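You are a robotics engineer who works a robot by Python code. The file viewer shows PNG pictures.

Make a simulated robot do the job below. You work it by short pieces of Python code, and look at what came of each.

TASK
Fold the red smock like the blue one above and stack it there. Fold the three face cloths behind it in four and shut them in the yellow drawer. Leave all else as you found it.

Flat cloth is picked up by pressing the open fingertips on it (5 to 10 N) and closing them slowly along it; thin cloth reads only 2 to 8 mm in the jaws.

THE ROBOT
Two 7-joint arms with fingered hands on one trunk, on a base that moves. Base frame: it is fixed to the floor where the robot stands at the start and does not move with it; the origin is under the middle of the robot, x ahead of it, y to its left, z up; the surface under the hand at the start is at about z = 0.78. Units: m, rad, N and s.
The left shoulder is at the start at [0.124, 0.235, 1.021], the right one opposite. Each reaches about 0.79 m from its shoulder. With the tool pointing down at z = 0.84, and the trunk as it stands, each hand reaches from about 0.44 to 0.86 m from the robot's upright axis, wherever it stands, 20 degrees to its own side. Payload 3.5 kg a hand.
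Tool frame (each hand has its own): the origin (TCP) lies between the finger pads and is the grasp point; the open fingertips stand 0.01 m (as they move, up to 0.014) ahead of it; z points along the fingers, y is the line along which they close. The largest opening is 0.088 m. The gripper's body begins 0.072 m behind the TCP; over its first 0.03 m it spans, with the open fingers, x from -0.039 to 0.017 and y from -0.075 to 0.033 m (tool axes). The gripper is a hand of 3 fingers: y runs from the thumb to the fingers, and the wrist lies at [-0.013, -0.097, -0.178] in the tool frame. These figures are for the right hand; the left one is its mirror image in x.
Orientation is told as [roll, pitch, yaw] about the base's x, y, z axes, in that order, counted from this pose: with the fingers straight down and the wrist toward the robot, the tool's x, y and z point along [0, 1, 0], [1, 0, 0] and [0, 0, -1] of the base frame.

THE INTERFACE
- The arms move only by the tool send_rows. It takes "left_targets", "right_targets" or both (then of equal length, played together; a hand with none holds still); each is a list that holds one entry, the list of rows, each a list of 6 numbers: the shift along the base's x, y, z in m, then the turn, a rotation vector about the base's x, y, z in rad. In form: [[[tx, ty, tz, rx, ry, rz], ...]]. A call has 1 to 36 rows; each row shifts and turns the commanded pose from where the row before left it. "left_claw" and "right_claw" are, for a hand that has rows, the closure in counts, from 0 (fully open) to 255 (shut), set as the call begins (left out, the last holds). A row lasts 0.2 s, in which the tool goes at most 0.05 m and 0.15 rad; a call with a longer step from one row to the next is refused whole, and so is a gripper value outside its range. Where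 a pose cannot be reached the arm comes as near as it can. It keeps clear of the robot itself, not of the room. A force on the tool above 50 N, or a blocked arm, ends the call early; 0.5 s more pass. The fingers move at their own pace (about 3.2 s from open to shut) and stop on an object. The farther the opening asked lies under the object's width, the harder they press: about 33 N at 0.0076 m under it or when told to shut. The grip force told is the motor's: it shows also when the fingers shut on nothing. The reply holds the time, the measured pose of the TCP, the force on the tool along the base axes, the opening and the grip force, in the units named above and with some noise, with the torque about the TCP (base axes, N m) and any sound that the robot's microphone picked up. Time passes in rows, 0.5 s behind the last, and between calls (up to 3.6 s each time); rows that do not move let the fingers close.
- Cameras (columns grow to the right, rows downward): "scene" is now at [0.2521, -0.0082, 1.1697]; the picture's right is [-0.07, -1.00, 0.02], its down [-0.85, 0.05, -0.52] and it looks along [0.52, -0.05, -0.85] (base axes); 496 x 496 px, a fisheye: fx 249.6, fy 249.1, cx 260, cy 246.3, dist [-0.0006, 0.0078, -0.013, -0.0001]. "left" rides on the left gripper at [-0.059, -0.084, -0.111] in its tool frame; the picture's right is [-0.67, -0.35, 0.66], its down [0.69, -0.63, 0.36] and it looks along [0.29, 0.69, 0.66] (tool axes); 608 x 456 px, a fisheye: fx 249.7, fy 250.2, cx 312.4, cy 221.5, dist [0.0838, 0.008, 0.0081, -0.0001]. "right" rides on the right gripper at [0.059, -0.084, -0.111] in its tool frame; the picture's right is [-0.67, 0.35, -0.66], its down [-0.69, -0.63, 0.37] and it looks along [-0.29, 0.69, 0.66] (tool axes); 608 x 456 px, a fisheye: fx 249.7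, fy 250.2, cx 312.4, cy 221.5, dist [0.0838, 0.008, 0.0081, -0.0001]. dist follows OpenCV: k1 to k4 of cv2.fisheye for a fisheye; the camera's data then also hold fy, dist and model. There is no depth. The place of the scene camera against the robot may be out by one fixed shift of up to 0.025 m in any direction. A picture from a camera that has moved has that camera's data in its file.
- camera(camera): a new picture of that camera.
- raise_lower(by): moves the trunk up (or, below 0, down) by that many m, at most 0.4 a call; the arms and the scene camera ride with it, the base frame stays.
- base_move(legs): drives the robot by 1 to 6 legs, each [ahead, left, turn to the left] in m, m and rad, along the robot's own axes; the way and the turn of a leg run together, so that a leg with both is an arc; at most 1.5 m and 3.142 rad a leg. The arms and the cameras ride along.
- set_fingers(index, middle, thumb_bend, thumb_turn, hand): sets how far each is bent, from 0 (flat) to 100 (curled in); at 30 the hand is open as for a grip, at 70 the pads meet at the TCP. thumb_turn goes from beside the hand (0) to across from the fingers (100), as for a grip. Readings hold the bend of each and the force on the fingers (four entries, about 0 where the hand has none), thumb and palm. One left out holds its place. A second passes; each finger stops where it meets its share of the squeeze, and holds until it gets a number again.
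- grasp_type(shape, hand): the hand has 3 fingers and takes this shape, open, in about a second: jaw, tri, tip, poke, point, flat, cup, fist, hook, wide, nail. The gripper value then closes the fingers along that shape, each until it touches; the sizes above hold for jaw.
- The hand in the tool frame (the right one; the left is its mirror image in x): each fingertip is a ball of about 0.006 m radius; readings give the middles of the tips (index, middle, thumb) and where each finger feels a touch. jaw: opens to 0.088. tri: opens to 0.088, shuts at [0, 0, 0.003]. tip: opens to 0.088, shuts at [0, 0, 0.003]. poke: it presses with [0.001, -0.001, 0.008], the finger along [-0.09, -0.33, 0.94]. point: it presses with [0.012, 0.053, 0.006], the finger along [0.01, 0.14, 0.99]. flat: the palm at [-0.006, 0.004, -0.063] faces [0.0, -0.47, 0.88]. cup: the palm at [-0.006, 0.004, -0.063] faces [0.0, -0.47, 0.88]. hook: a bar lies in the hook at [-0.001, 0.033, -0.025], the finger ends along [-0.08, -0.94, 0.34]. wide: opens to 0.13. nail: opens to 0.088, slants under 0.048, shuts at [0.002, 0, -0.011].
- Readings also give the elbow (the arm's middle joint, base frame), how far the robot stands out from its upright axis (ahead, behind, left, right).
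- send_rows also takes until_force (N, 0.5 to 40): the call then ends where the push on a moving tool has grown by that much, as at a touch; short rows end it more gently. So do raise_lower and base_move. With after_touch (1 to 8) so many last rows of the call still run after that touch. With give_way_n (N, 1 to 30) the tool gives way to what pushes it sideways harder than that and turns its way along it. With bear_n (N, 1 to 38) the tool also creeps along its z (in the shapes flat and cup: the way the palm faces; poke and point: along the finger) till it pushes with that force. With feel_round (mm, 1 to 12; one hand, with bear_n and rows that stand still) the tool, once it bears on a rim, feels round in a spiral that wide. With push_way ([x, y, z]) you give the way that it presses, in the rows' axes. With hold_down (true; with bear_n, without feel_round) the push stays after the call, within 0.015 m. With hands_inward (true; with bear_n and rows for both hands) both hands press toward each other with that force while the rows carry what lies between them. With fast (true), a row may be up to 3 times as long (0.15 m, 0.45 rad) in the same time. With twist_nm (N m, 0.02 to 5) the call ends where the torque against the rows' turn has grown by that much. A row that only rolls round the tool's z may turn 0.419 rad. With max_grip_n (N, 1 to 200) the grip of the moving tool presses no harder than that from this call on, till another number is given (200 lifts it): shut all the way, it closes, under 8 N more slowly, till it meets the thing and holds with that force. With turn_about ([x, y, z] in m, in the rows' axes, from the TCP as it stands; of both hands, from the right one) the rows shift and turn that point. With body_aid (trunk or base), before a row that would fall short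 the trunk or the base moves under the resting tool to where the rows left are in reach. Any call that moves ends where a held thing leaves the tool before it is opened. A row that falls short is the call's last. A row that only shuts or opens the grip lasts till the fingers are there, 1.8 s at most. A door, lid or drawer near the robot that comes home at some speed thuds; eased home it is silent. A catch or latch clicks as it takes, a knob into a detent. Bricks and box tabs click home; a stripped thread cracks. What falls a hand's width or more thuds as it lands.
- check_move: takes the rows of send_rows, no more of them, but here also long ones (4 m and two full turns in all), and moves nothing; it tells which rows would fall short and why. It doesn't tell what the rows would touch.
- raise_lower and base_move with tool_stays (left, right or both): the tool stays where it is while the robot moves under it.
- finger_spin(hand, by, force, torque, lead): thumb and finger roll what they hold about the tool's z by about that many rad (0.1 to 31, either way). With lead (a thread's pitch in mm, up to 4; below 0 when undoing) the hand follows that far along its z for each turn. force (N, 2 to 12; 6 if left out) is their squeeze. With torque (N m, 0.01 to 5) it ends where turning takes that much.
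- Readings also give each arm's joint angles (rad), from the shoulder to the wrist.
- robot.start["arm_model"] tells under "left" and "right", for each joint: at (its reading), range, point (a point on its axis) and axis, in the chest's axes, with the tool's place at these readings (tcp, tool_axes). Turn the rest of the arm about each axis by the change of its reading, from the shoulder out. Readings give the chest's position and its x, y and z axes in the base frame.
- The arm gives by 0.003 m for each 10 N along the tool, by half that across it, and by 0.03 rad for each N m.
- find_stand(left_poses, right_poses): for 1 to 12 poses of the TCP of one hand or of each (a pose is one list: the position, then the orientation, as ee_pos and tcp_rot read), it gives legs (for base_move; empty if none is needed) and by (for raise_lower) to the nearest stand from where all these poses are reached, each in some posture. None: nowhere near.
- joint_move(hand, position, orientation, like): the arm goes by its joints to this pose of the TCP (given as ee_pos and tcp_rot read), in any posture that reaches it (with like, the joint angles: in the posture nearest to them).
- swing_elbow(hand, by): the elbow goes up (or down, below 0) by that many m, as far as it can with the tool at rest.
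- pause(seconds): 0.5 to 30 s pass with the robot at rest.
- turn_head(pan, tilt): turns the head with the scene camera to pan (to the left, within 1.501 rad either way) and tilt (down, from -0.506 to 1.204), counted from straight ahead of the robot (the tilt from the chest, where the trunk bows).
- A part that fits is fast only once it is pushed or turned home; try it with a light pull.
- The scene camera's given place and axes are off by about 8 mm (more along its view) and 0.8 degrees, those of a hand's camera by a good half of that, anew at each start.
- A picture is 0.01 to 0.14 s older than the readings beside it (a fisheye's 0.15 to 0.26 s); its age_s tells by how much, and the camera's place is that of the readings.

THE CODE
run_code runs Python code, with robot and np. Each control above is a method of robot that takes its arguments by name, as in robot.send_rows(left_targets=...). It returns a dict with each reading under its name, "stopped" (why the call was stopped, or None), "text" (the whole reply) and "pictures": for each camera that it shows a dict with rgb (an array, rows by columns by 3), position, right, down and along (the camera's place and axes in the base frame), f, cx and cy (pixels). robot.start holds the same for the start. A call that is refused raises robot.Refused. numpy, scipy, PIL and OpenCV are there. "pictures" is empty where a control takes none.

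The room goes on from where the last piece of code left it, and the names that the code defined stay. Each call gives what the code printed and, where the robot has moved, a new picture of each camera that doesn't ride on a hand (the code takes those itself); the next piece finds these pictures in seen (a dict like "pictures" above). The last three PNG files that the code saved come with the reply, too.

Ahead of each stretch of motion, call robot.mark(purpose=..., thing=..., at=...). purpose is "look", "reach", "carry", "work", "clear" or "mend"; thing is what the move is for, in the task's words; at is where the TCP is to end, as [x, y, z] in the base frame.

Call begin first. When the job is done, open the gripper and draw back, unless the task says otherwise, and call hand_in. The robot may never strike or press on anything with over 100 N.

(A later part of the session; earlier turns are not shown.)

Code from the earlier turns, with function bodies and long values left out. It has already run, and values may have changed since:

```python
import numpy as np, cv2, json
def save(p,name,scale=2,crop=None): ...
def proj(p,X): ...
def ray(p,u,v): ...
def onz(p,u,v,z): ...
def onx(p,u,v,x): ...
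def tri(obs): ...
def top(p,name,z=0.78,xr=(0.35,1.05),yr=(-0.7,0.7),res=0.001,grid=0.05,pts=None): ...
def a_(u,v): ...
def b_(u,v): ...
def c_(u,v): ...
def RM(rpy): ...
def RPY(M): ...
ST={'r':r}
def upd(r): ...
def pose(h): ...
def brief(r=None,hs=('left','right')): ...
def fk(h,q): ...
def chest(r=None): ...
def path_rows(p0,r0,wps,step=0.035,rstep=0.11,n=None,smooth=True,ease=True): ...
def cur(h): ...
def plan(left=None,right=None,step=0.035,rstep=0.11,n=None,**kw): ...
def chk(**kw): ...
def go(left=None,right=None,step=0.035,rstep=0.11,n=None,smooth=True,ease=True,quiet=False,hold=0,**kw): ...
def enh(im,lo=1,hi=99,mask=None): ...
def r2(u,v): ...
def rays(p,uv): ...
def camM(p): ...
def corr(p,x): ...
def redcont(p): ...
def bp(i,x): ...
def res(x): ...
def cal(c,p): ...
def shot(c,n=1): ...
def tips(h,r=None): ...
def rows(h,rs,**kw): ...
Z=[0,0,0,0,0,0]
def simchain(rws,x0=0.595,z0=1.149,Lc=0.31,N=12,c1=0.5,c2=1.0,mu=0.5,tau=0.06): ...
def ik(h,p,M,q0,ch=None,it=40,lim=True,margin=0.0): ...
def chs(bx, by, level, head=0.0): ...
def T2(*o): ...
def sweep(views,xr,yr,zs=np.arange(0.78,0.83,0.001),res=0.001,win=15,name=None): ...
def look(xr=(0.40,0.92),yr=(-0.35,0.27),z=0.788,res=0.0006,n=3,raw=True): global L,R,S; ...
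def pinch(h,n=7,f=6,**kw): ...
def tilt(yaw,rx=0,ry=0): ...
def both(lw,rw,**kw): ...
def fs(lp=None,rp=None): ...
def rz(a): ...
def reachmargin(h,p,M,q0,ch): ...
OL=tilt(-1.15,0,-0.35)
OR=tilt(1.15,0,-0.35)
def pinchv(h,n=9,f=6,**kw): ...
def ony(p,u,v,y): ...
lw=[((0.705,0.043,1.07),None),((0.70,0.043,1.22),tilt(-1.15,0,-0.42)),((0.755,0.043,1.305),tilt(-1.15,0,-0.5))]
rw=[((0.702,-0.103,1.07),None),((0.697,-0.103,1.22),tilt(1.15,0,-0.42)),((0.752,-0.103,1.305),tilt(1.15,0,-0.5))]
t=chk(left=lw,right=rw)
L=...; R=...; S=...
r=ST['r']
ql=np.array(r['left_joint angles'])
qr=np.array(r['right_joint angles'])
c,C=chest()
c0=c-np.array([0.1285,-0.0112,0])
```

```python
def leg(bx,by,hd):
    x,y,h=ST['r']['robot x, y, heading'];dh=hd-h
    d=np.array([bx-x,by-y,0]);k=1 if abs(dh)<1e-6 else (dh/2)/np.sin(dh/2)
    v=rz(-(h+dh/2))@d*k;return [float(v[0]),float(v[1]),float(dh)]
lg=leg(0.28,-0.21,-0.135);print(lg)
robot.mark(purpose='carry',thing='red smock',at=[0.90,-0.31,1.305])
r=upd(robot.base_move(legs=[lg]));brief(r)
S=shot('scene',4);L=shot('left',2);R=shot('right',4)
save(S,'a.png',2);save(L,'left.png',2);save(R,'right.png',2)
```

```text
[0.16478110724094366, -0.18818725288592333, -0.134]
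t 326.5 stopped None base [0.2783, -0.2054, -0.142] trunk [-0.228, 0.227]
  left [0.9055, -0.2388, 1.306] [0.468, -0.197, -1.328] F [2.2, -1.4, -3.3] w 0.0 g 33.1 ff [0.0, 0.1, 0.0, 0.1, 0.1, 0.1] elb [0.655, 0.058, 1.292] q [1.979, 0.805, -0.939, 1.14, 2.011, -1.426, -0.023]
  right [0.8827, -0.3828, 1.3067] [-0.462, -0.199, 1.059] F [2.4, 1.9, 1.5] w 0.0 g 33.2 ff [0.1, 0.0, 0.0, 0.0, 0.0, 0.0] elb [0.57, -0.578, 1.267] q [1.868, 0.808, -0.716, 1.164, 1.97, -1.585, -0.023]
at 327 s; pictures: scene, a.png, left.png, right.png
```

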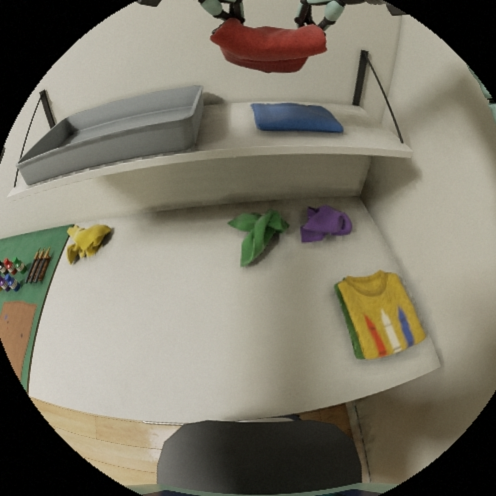

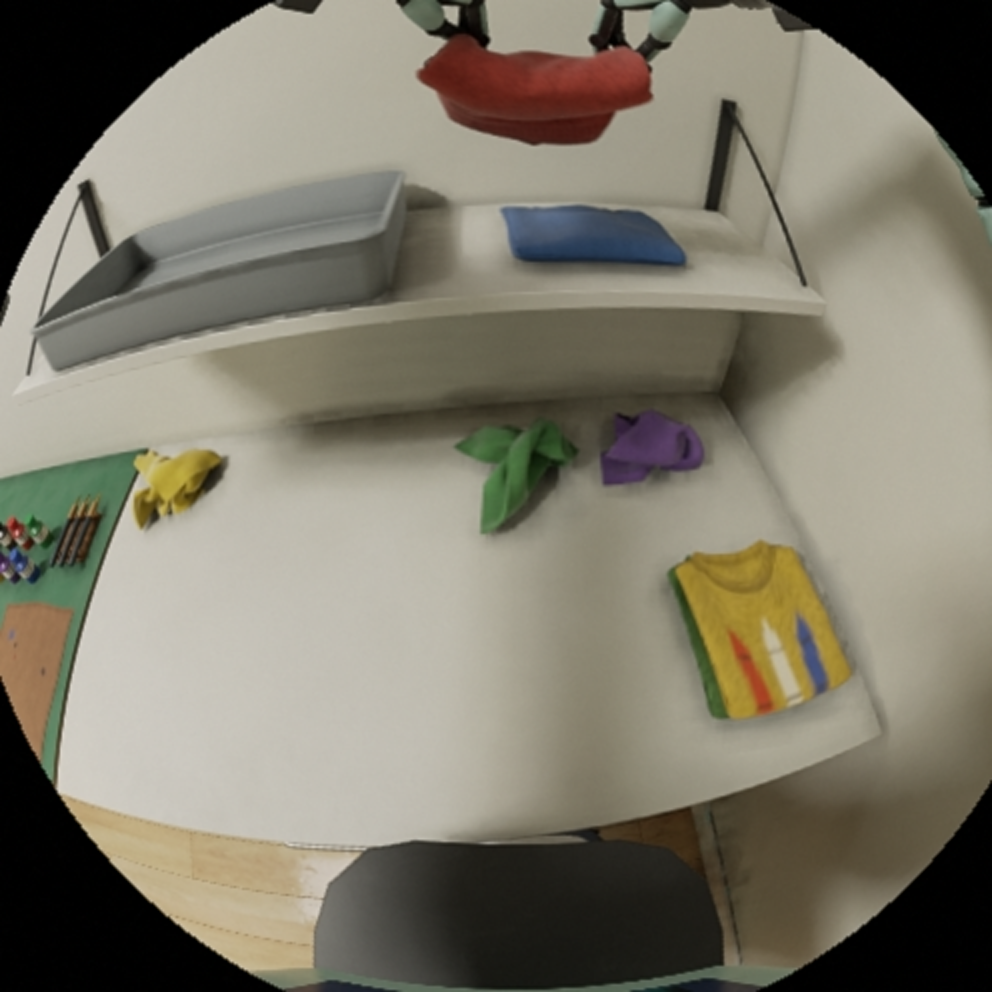

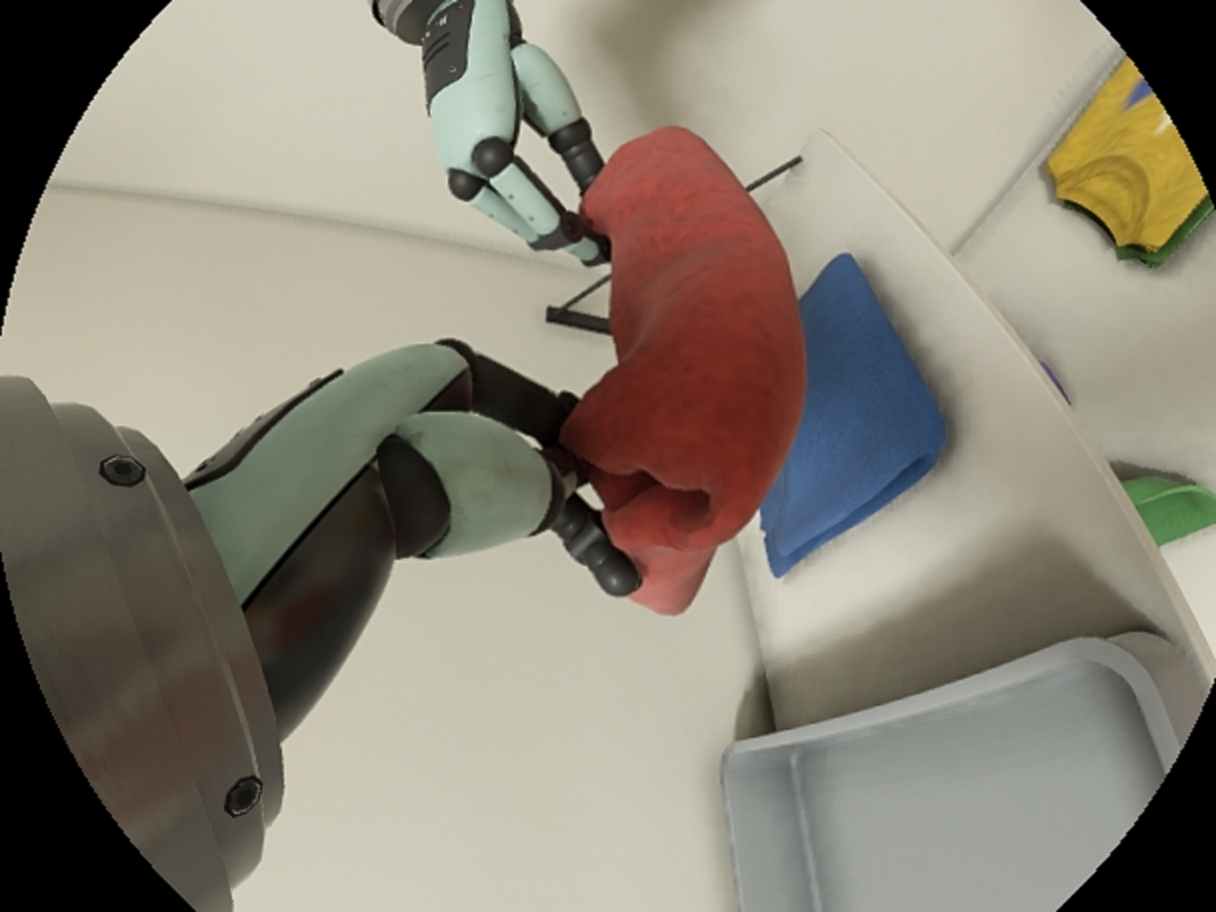

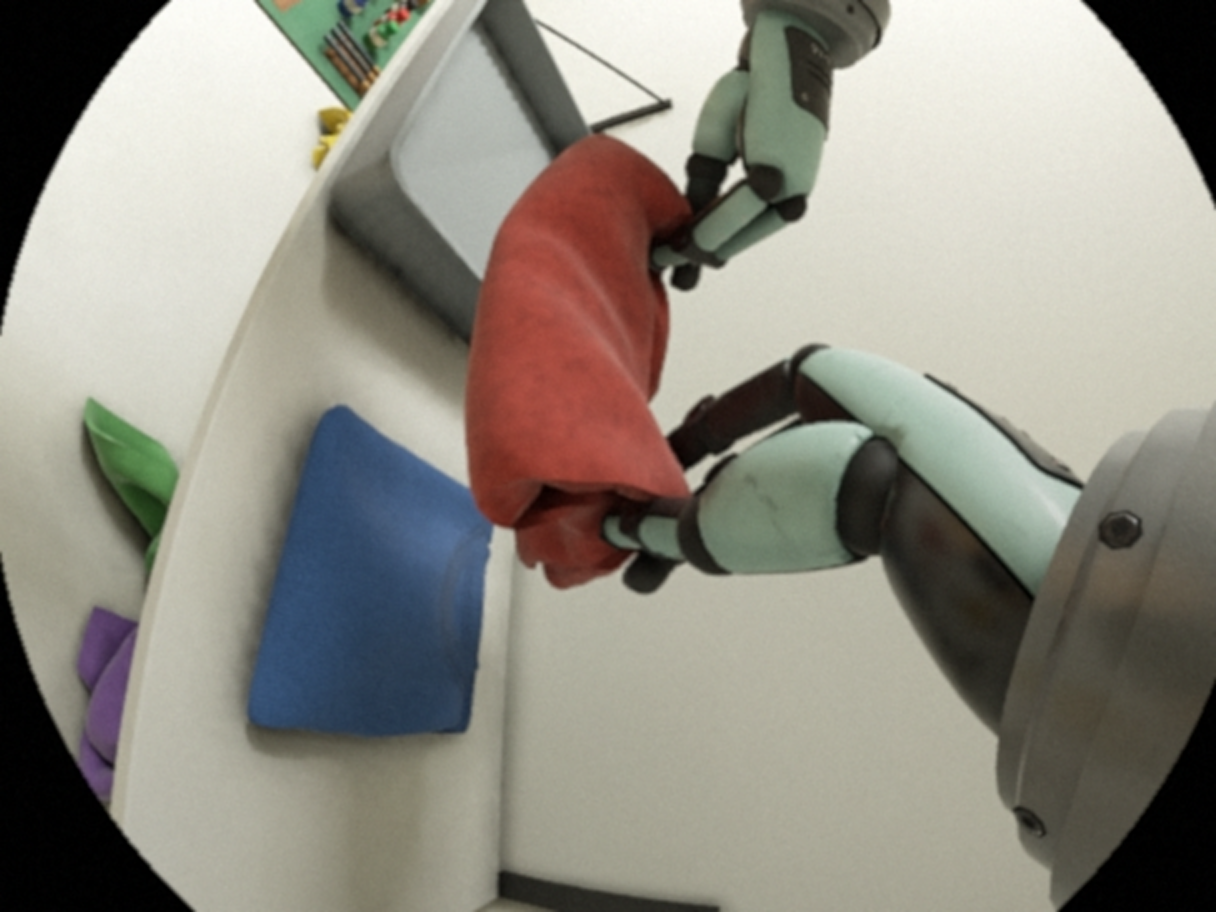

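```python
R=shot('right',8);L=shot('left',3)
print('FR',T2((L,848,255,2),(R,251,722,2),(S,685,262,2)))
print('FL',T2((L,943,450,2),(R,335,407,2),(S,516,258,2)))
print('BL',T2((L,779,577,2),(S,501,209,2)))
print('BR',T2((R,467,730,2),(S,645,212,2)))
print('shelf corner',T2((L,822,128,2),(S,825,302,2)),'rod foot',T2((L,800,159,2),(S,805,285,2)),'rod top',T2((L,552,315,2),(S,732,104,2)))
top(R,'right.png',z=1.14,xr=(0.82,1.12),yr=(-0.55,-0.22),res=0.0004,grid=0.05)
top(L,'left.png',z=1.14,xr=(0.82,1.12),yr=(-0.55,-0.22),res=0.0004,grid=0.05)
print('far droop',T2((S,612,115,2),(R,565,588,2)),'fold R',T2((S,650,97,2),(R,505,525,2)))
```

```text
FR (array([ 0.8802, -0.4626,  1.1324]), array([0.0057, 0.0037, 0.0027]))
FL (array([ 0.8956, -0.2991,  1.1324]), array([0.0042, 0.0037, 0.0011]))
BL (array([ 1.0484, -0.3008,  1.1336]), array([0.0038, 0.0038]))
BR (array([ 1.0389, -0.4781,  1.1367]), array([0.0031, 0.0031]))
shelf corner (array([ 0.8243, -0.6036,  1.1235]), array([0.0055, 0.0055])) rod foot (array([ 0.8574, -0.6003,  1.1265]), array([0.0036, 0.0036])) rod top (array([ 1.1032, -0.6135,  1.287 ]), array([0.0046, 0.0046]))
far droop (array([ 0.9331, -0.3939,  1.2677]), array([0.001, 0.001])) fold R (array([ 0.8439, -0.3924,  1.2961]), array([0.0005, 0.0005]))
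at 327 s; pictures: right.png, left.png
```

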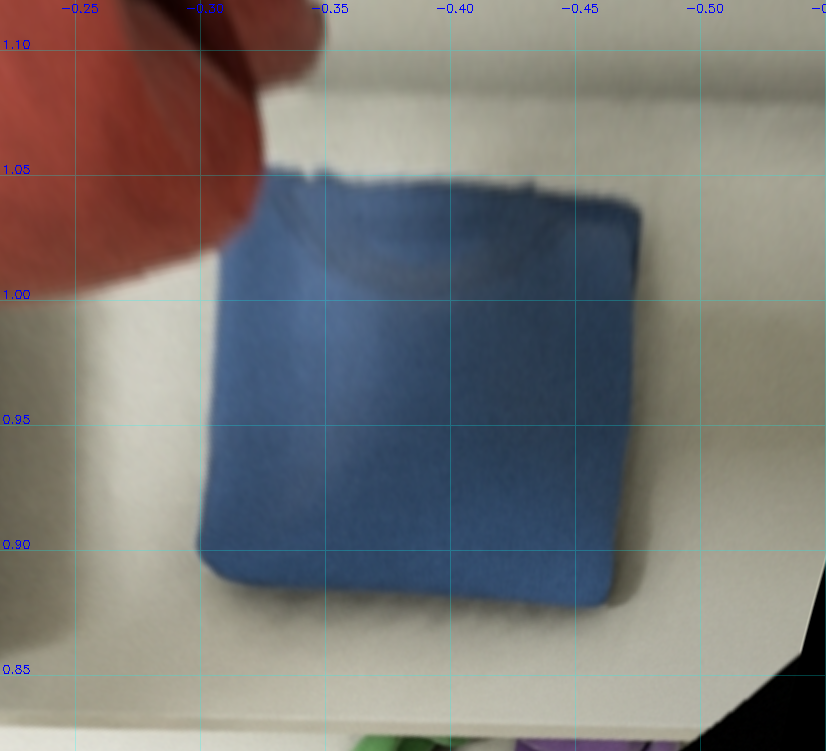

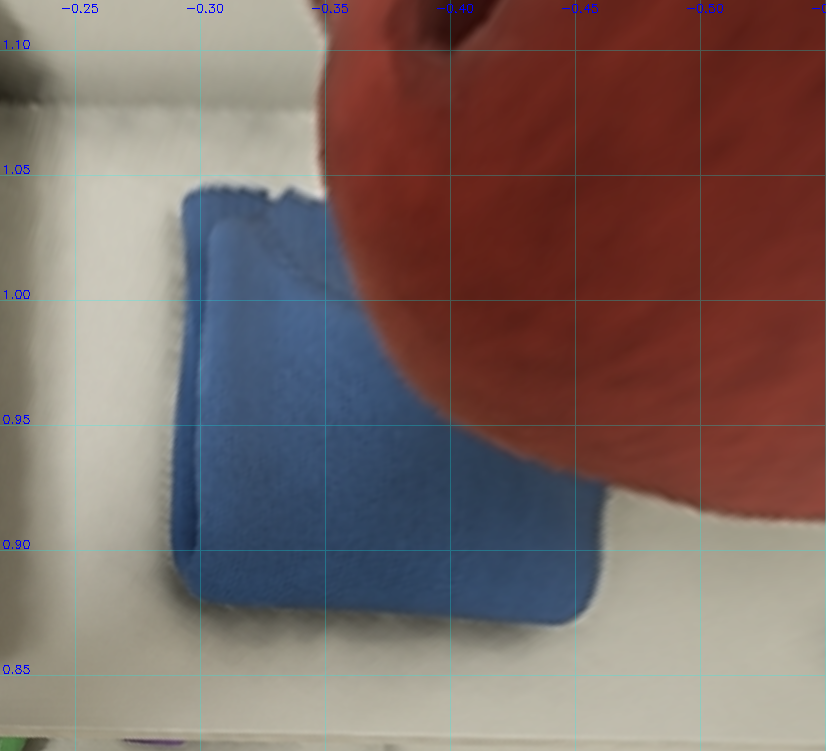

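```python
def pair(mid,ang,pit,half=0.0725,yw=1.15):
    Rz_=rz(ang);d=Rz_@np.array([0.0015,half,0])
    return ((tuple(np.array(mid)+d),tuple(RPY(Rz_@RM(tilt(-yw,0,pit))))),(tuple(np.array(mid)-d),tuple(RPY(Rz_@RM(tilt(yw,0,pit))))))
def pairs(lst):
    ps=[pair(*a) for a in lst];return dict(left=[p[0] for p in ps],right=[p[1] for p in ps])
w1=[((0.945,-0.37,1.275),-0.09,-0.56),((0.985,-0.386,1.215),-0.055,-0.6)]
w2=[((0.972,-0.385,1.185),-0.055,-0.48),((0.956,-0.385,1.163),-0.055,-0.36)]
t=chk(**pairs(w1+w2),step=0.022)
if 'every row is in reach' in t:
    robot.mark(purpose='carry',thing='red smock',at=[0.985,-0.314,1.215])
    go(**pairs(w1),step=0.022)
    S=shot('scene',4);L=shot('left',2);R=shot('right',4)
    save(S,'a.png',5,(220,40,400,170));save(L,'left.png',2);save(R,'right.png',2)
```

```text
every row is in reach
left fingertips at the last pose, as now bent (base frame): [[0.958, -0.321, 1.163], [0.963, -0.301, 1.169], [0.967, -0.338, 1.182]]
right fingertips at the last pose, as now bent (base frame): [[0.955, -0.441, 1.161], [0.952, -0.468, 1.167], [0.949, -0.453, 1.162]]
t 329.3 stopped None base [0.2782, -0.2052, -0.142] trunk [-0.228, 0.227]
  left [0.99, -0.3141, 1.2151] [0.553, -0.232, -1.274] F [1.7, -2.6, -2.0] w 0.0 g 32.7 ff [0.1, 0.1, 0.1, 0.0, 0.1, 0.0] elb [0.671, -0.029, 1.246] q [1.897, 0.487, -0.99, 0.782, 1.696, -1.093, -0.23]
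  right [0.9795, -0.4581, 1.215] [-0.558, -0.237, 1.162] F [0.9, 1.1, 2.1] w 0.0 g 33.4 ff [0.0, 0.0, 0.0, 0.1, 0.0, 0.1] elb [0.592, -0.563, 1.214] q [1.703, 0.682, -0.579, 0.75, 1.899, -1.382, -0.691]
  > left joints allow a turn about the tool's z of: [0.175, -1.745]
  > right joints allow a turn about the tool's z of: [2.618, -0.175]
at 330 s; pictures: scene, a.png, left.png, right.png
```

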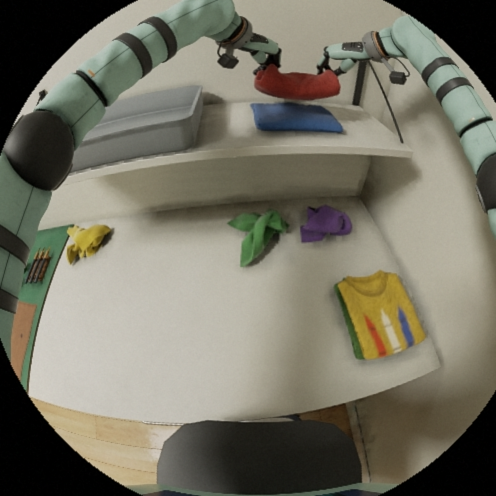

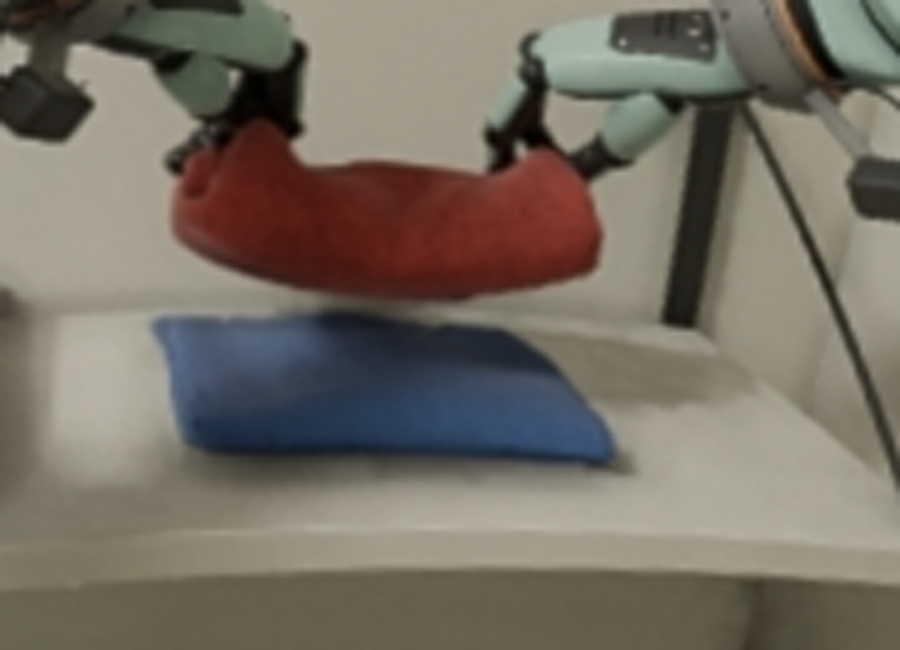

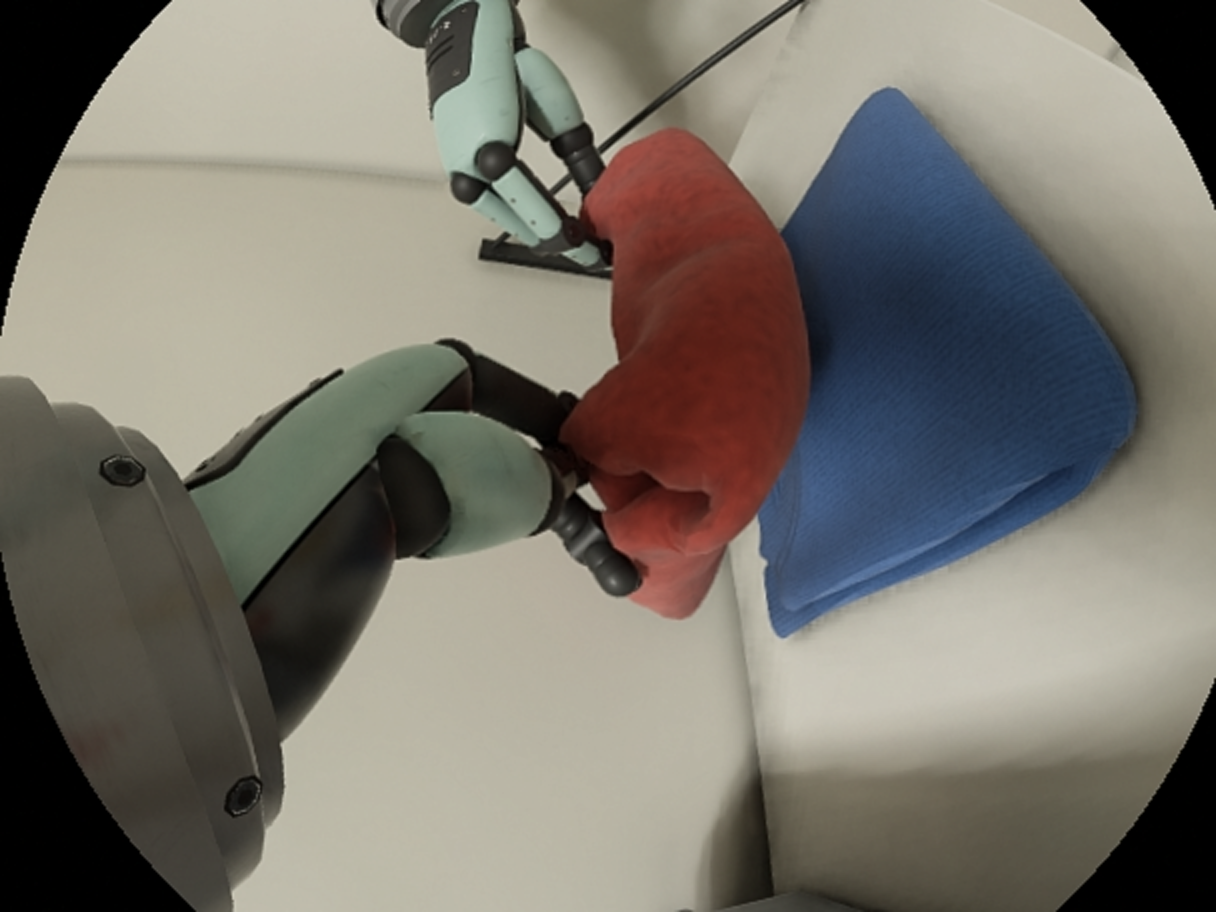

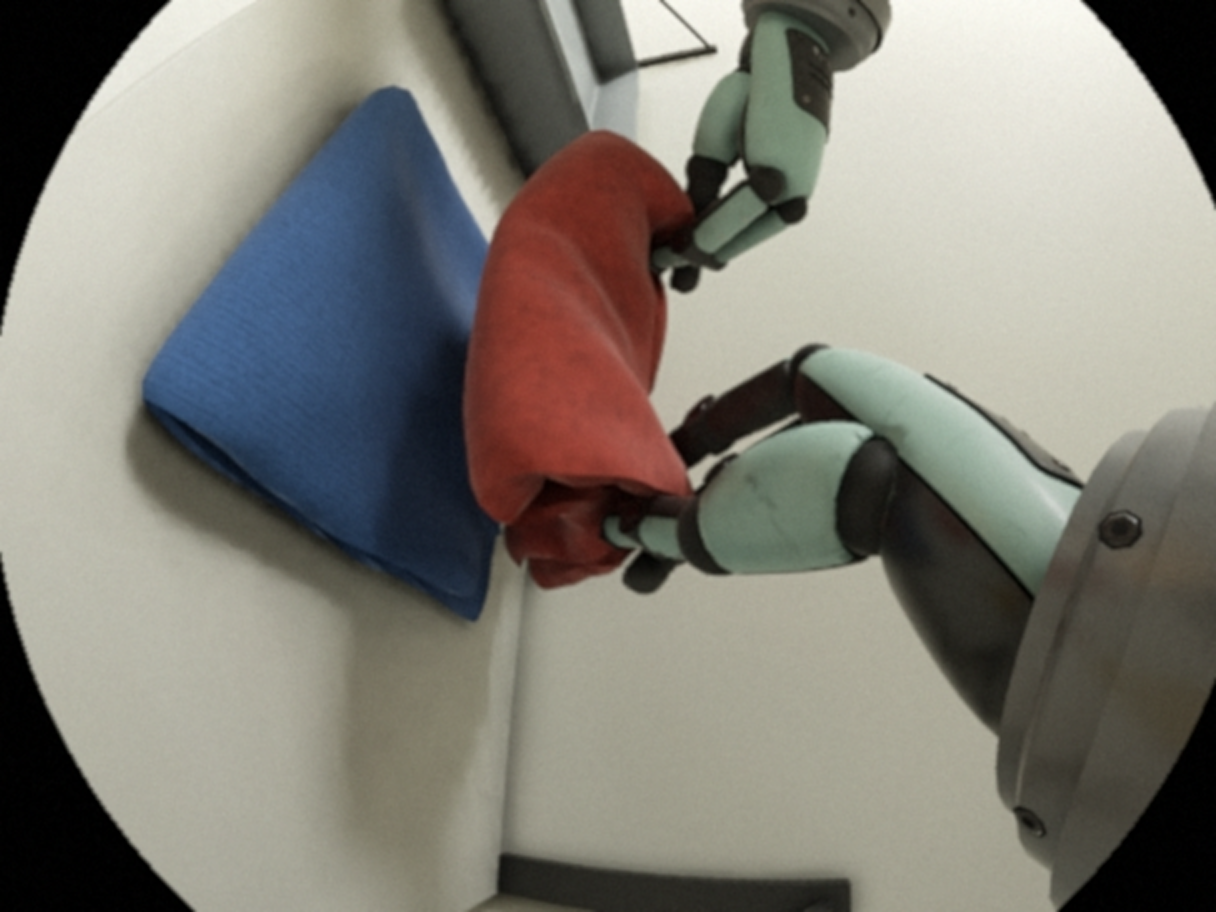

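```python
robot.mark(purpose='carry',thing='red smock',at=[0.961,-0.314,1.163])
go(**pairs([((0.968,-0.385,1.187),-0.055,-0.53),((0.956,-0.385,1.163),-0.055,-0.38)]),step=0.012)
S=shot('scene',4);L=shot('left',2);R=shot('right',4)
save(S,'a.png',5,(220,40,400,170));save(L,'left.png',2);save(R,'right.png',2)
```

```text
t 331.7 stopped None base [0.2783, -0.2052, -0.142] trunk [-0.228, 0.227]
  left [0.961, -0.312, 1.1636] [0.353, -0.157, -1.231] F [1.9, -3.8, 2.8] w 0.0 g 33.1 ff [0.1, 0.0, 0.0, 0.0, 0.0, 0.0] elb [0.677, -0.019, 1.227] q [1.831, 0.504, -0.991, 0.862, 1.803, -1.225, -0.086]
  right [0.9502, -0.4565, 1.1637] [-0.354, -0.148, 1.124] F [3.4, 0.5, 3.4] w 0.0 g 32.9 ff [0.0, 0.1, 0.1, 0.0, 0.0, 0.0] elb [0.59, -0.572, 1.198] q [1.644, 0.7, -0.618, 0.81, 1.995, -1.552, -0.503]
  > left joints allow a turn about the tool's z of: [0.175, -1.745]
  > right joints allow a turn about the tool's z of: [2.618, -0.175]
at 333 s; pictures: scene, a.png, left.png, right.png
```

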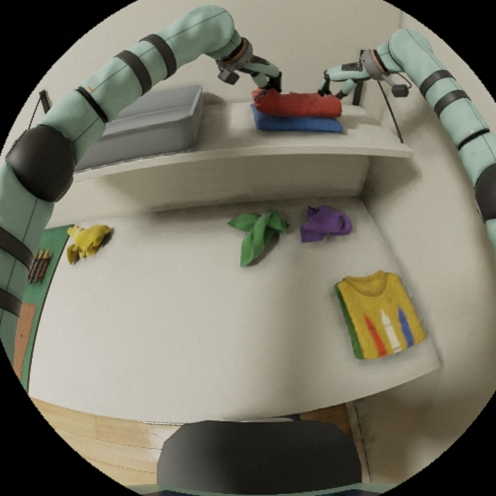

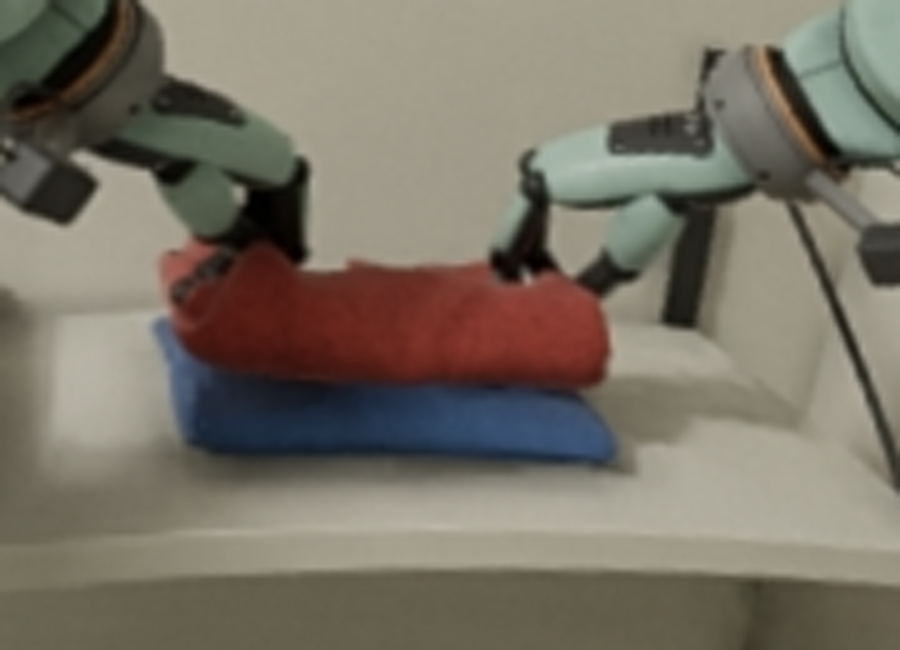

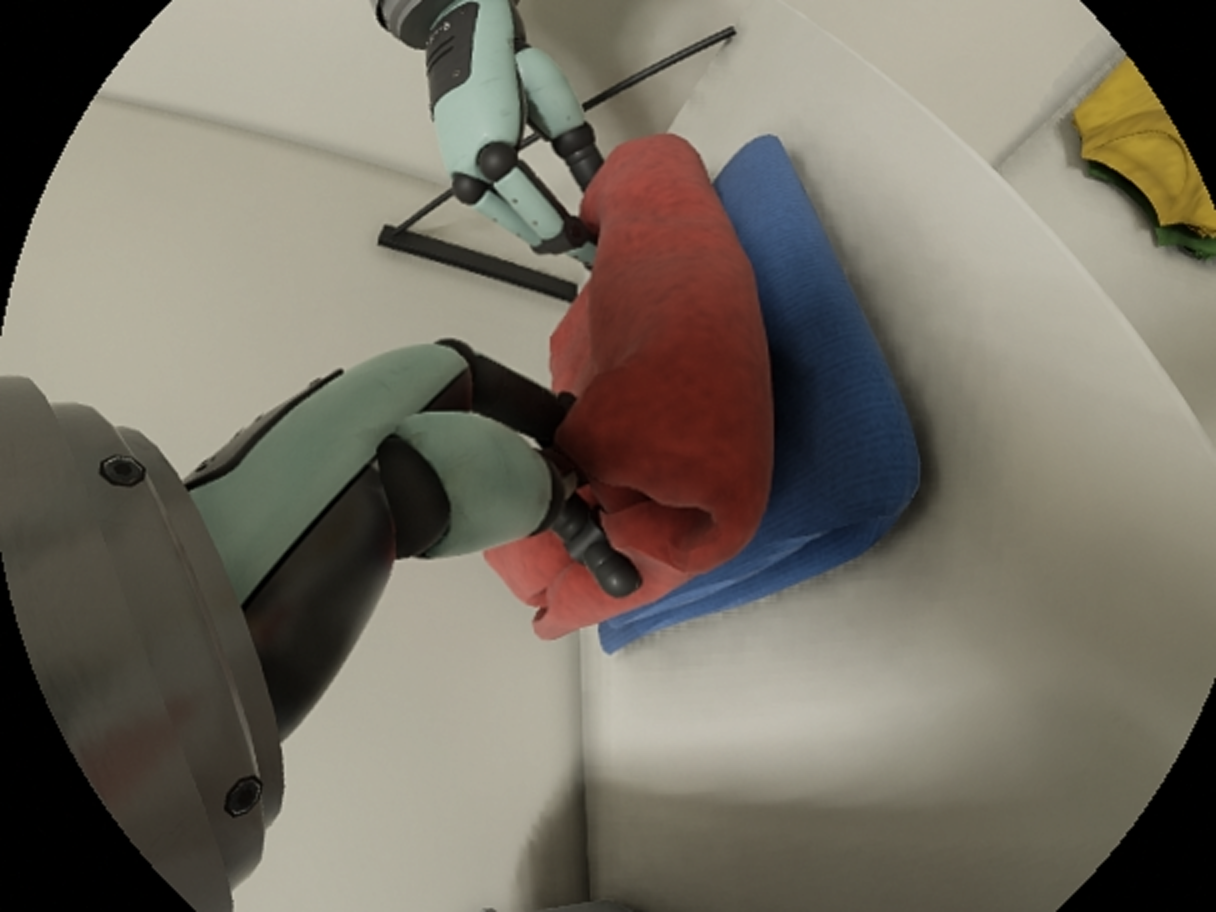

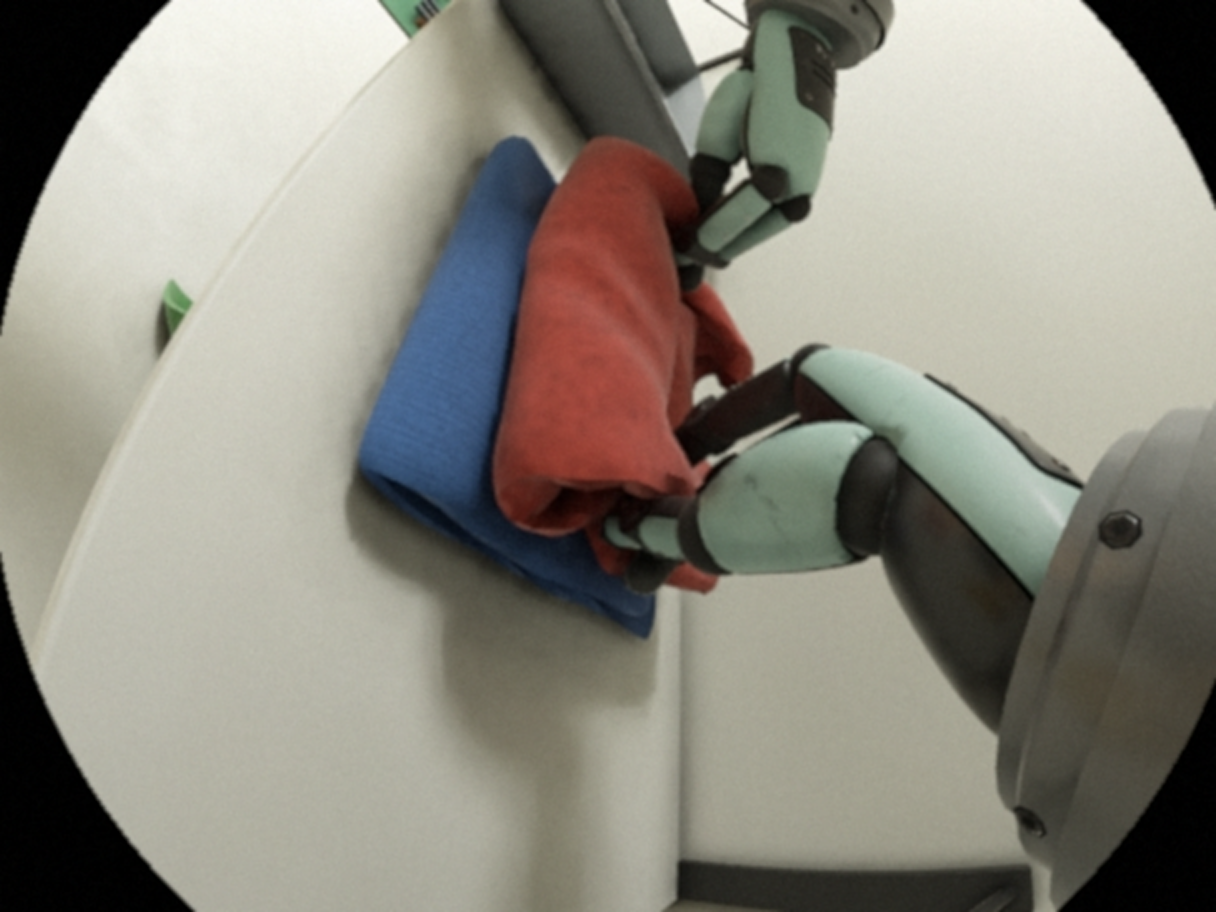

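```python
def Sc(u,v,x0=220,y0=40,s=5): return (S,u+x0*s,v+y0*s,s)
print('red FR',T2(Sc(603,372),(R,508,510,2),(L,680,138,2)))
print('red FL',T2(Sc(190,345),(L,735,550,2),(R,600,140,2)))
print('collar tip L',T2((L,485,552,2),(R,750,370,2),Sc(162,258)))
print('far R',T2((R,712,588,2),Sc(560,275)))
for z in (1.15,1.16):
    print(z,'front edge L',[onz(L,u/2,v/2,z).round(3) for u,v in((770,470),(770,380),(752,270))],'R',[onz(R,u/2,v/2,z).round(3) for u,v in((496,460),(512,360),(530,250))])
    print('far',onz(L,540/2,636/2,z).round(3),onz(R,712/2,588/2,z).round(3))
```

```text
red FR (array([ 0.901 , -0.4677,  1.1635]), array([0.0034, 0.0039, 0.004 ]))
red FL (array([ 0.915 , -0.2987,  1.1684]), array([0.0046, 0.0043, 0.0032]))
collar tip L (array([ 1.0543, -0.3284,  1.1835]), array([0.0161, 0.0109, 0.0246]))
far R (array([ 0.9776, -0.4741,  1.1849]), array([0.0024, 0.0024]))
1.15 front edge L [array([ 0.914, -0.318,  1.15 ]), array([ 0.906, -0.342,  1.15 ]), array([ 0.898, -0.382,  1.15 ])] R [array([ 0.913, -0.45 ,  1.15 ]), array([ 0.913, -0.416,  1.15 ]), array([ 0.911, -0.368,  1.15 ])]
far [ 1.093 -0.315  1.15 ] [ 1.095 -0.448  1.15 ]
1.16 front edge L [array([ 0.905, -0.311,  1.16 ]), array([ 0.898, -0.332,  1.16 ]), array([ 0.891, -0.368,  1.16 ])] R [array([ 0.903, -0.457,  1.16 ]), array([ 0.903, -0.427,  1.16 ]), array([ 0.901, -0.384,  1.16 ])]
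far [ 1.064 -0.308  1.16 ] [ 1.063 -0.455  1.16 ]
at 333 s; pictures: none, as the robot has not moved
```

```python
robot.mark(purpose='carry',thing='red smock',at=[0.948,-0.313,1.165])
go(**pairs([((0.952,-0.385,1.172),-0.055,-0.38),((0.943,-0.3845,1.167),-0.055,-0.36)]),step=0.006,quiet=True)
robot.mark(purpose='clear',thing='red smock',at=[0.90,-0.28,1.25])
rows('both',[Z]*3,left_claw=150,right_claw=150)
S=shot('scene',4);L=shot('left',2);R=shot('right',4)
save(S,'a.png',5,(220,40,400,170));save(L,'left.png',2);save(R,'right.png',2)
print(tips('left'),tips('right'))
```

```text
t 336.1 stopped None base [0.2782, -0.2052, -0.142] trunk [-0.228, 0.227]
  left [0.9486, -0.3126, 1.1664] [0.333, -0.138, -1.227] F [0.7, -0.5, -1.4] w 0.0126 g 3.1 ff [0.0, 0.1, 0.0, 0.0, 0.1, 0.0] elb [0.676, -0.013, 1.234] q [1.852, 0.531, -1.037, 0.913, 1.847, -1.244, -0.03]
  right [0.9375, -0.4578, 1.1662] [-0.328, -0.145, 1.121] F [3.4, 0.2, 3.0] w 0.036 g 0.2 ff [0.1, 0.1, 0.0, 0.0, 0.0, 0.0] elb [0.586, -0.582, 1.195] q [1.627, 0.733, -0.616, 0.88, 2.023, -1.585, -0.436]
  > left_mean force: [0.86, -0.49, -1.49]
  > right_mean force: [3.46, 0.3, 3.0]
  > left joints allow a turn about the tool's z of: [0.349, -1.92]
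  > right joints allow a turn about the tool's z of: [2.793, -0.175]
[[ 0.9495002  -0.3231294   1.1633502 ]
 [ 0.96094898 -0.31982207  1.16888888]
 [ 0.94507218 -0.30787944  1.16479975]] [[ 0.94503499 -0.43411285  1.16516901]
 [ 0.95615794 -0.44032113  1.1696453 ]
 [ 0.9282824  -0.48014288  1.15910623]]
at 336 s; pictures: scene, a.png, left.png, right.png
```

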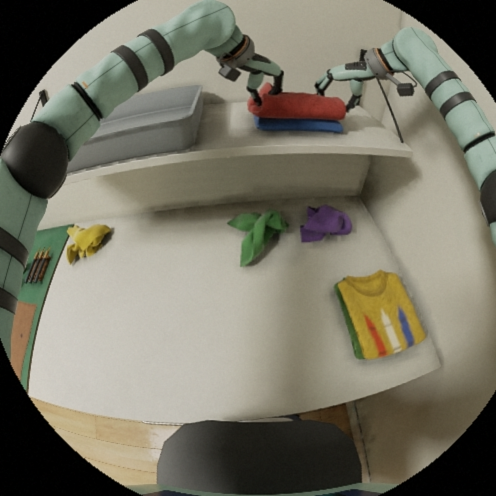

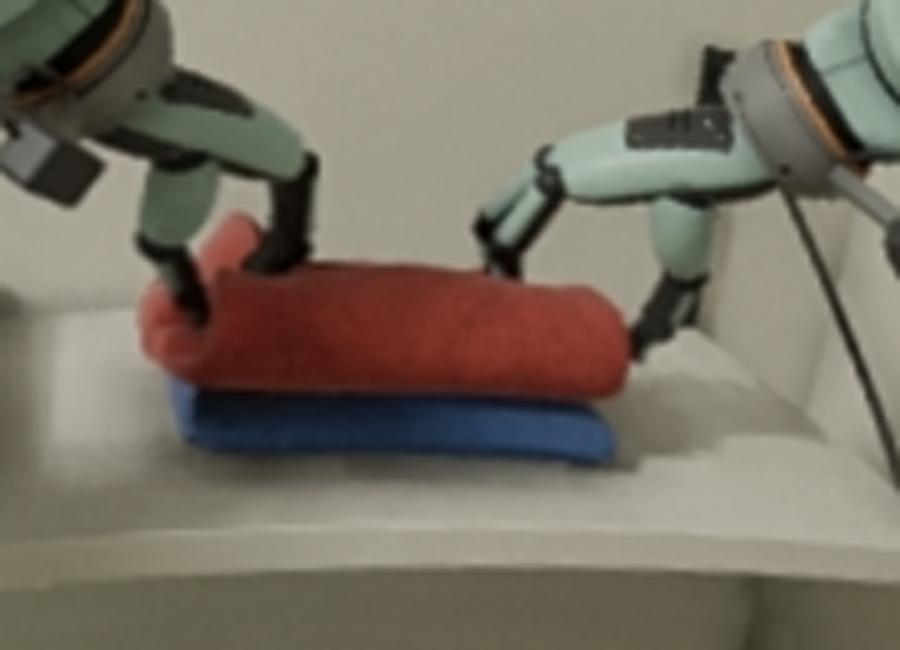

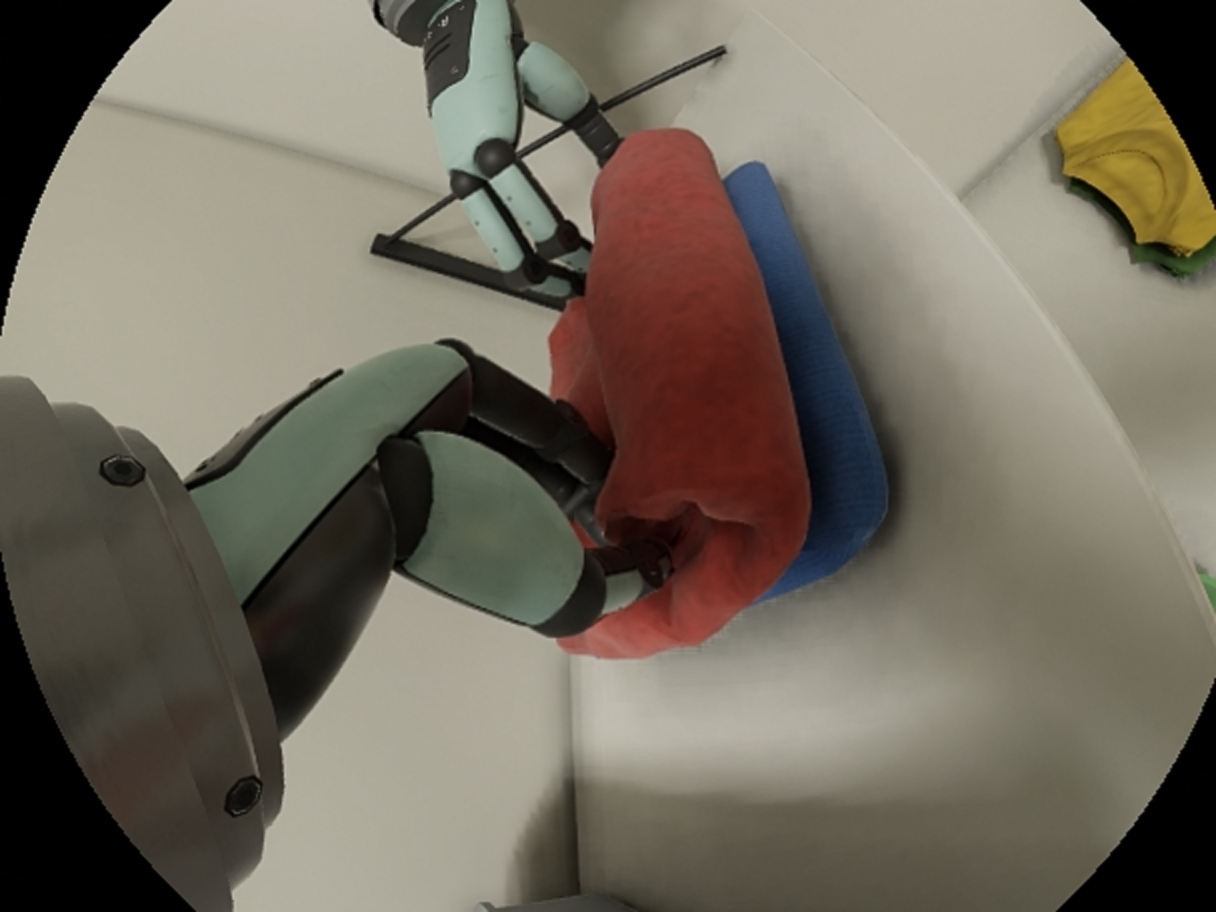

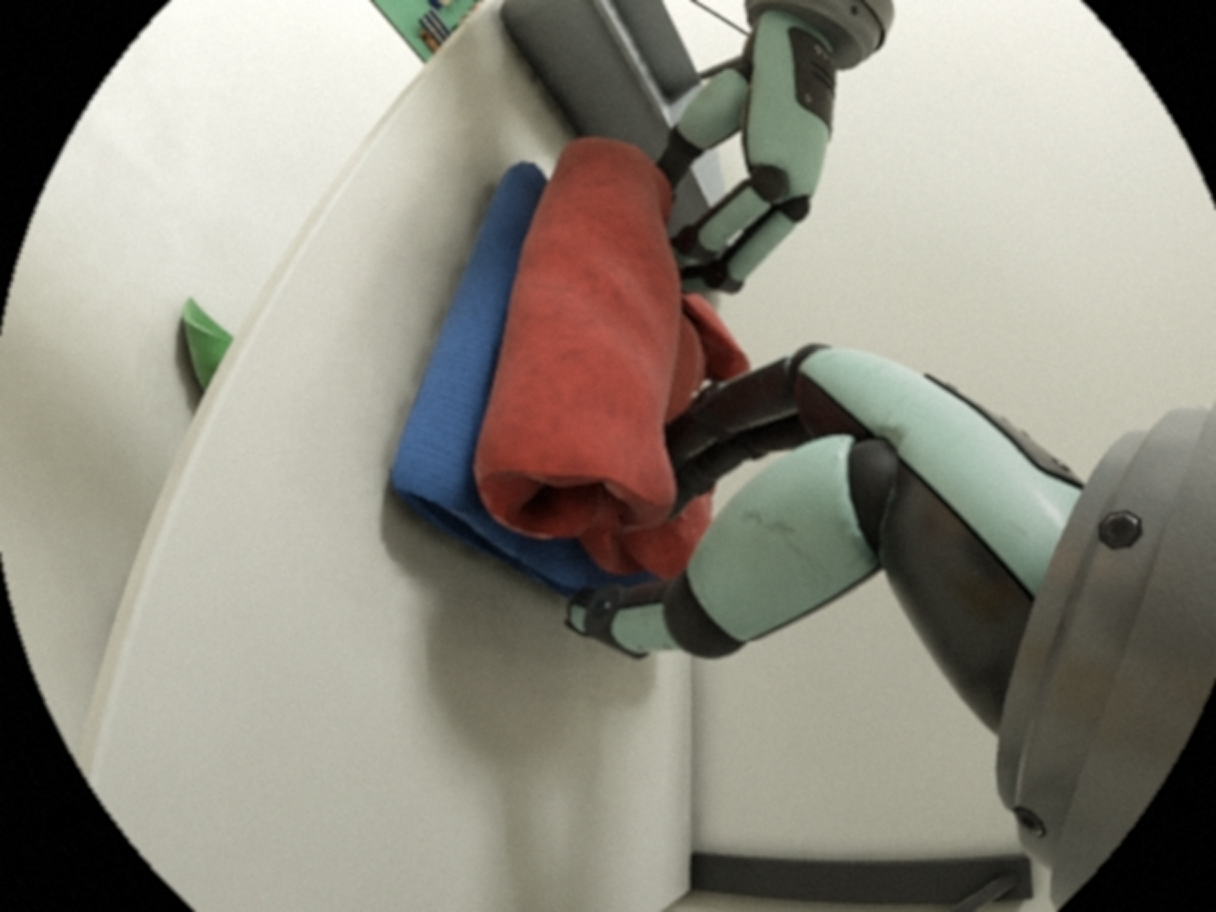

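```python
pl,_=pose('left');pr,_=pose('right')
print(pl,pr)
go(left=[((0.949,-0.309,1.191),None)],right=[((0.937,-0.461,1.191),None)],step=0.005)
S=shot('scene',4);L=shot('left',2);R=shot('right',4)
save(S,'a.png',5,(220,40,400,170));save(L,'left.png',2);save(R,'right.png',2)
print(tips('left'),tips('right'))
```

```text
[ 0.9486 -0.3126  1.1664] [ 0.9375 -0.4578  1.1662]
t 338.4 stopped None base [0.2782, -0.2052, -0.142] trunk [-0.228, 0.227]
  left [0.9492, -0.3084, 1.1911] [0.333, -0.138, -1.227] F [0.2, -0.6, -1.9] w 0.0276 g 0.1 ff [0.1, 0.0, 0.0, 0.0, 0.0, 0.1] elb [0.672, -0.019, 1.247] q [1.895, 0.522, -1.012, 0.85, 1.887, -1.299, -0.051]
  right [0.9367, -0.4603, 1.1912] [-0.328, -0.145, 1.121] F [2.5, 1.0, -1.0] w 0.0358 g 0.0 ff [0.0, 0.0, 0.1, 0.0, 0.0, 0.0] elb [0.587, -0.573, 1.213] q [1.693, 0.723, -0.609, 0.806, 2.047, -1.639, -0.435]
  > left joints allow a turn about the tool's z of: [0.175, -1.745]
  > right joints allow a turn about the tool's z of: [2.618, -0.175]
[[ 0.95344107 -0.33058002  1.18892289]
 [ 0.96565394 -0.32534239  1.19333458]
 [ 0.94304158 -0.28838601  1.18542777]] [[ 0.94423499 -0.43661285  1.19016901]
 [ 0.95535794 -0.44282113  1.1946453 ]
 [ 0.9274824  -0.48264288  1.18410623]]
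at 338 s; pictures: scene, a.png, left.png, right.png
```

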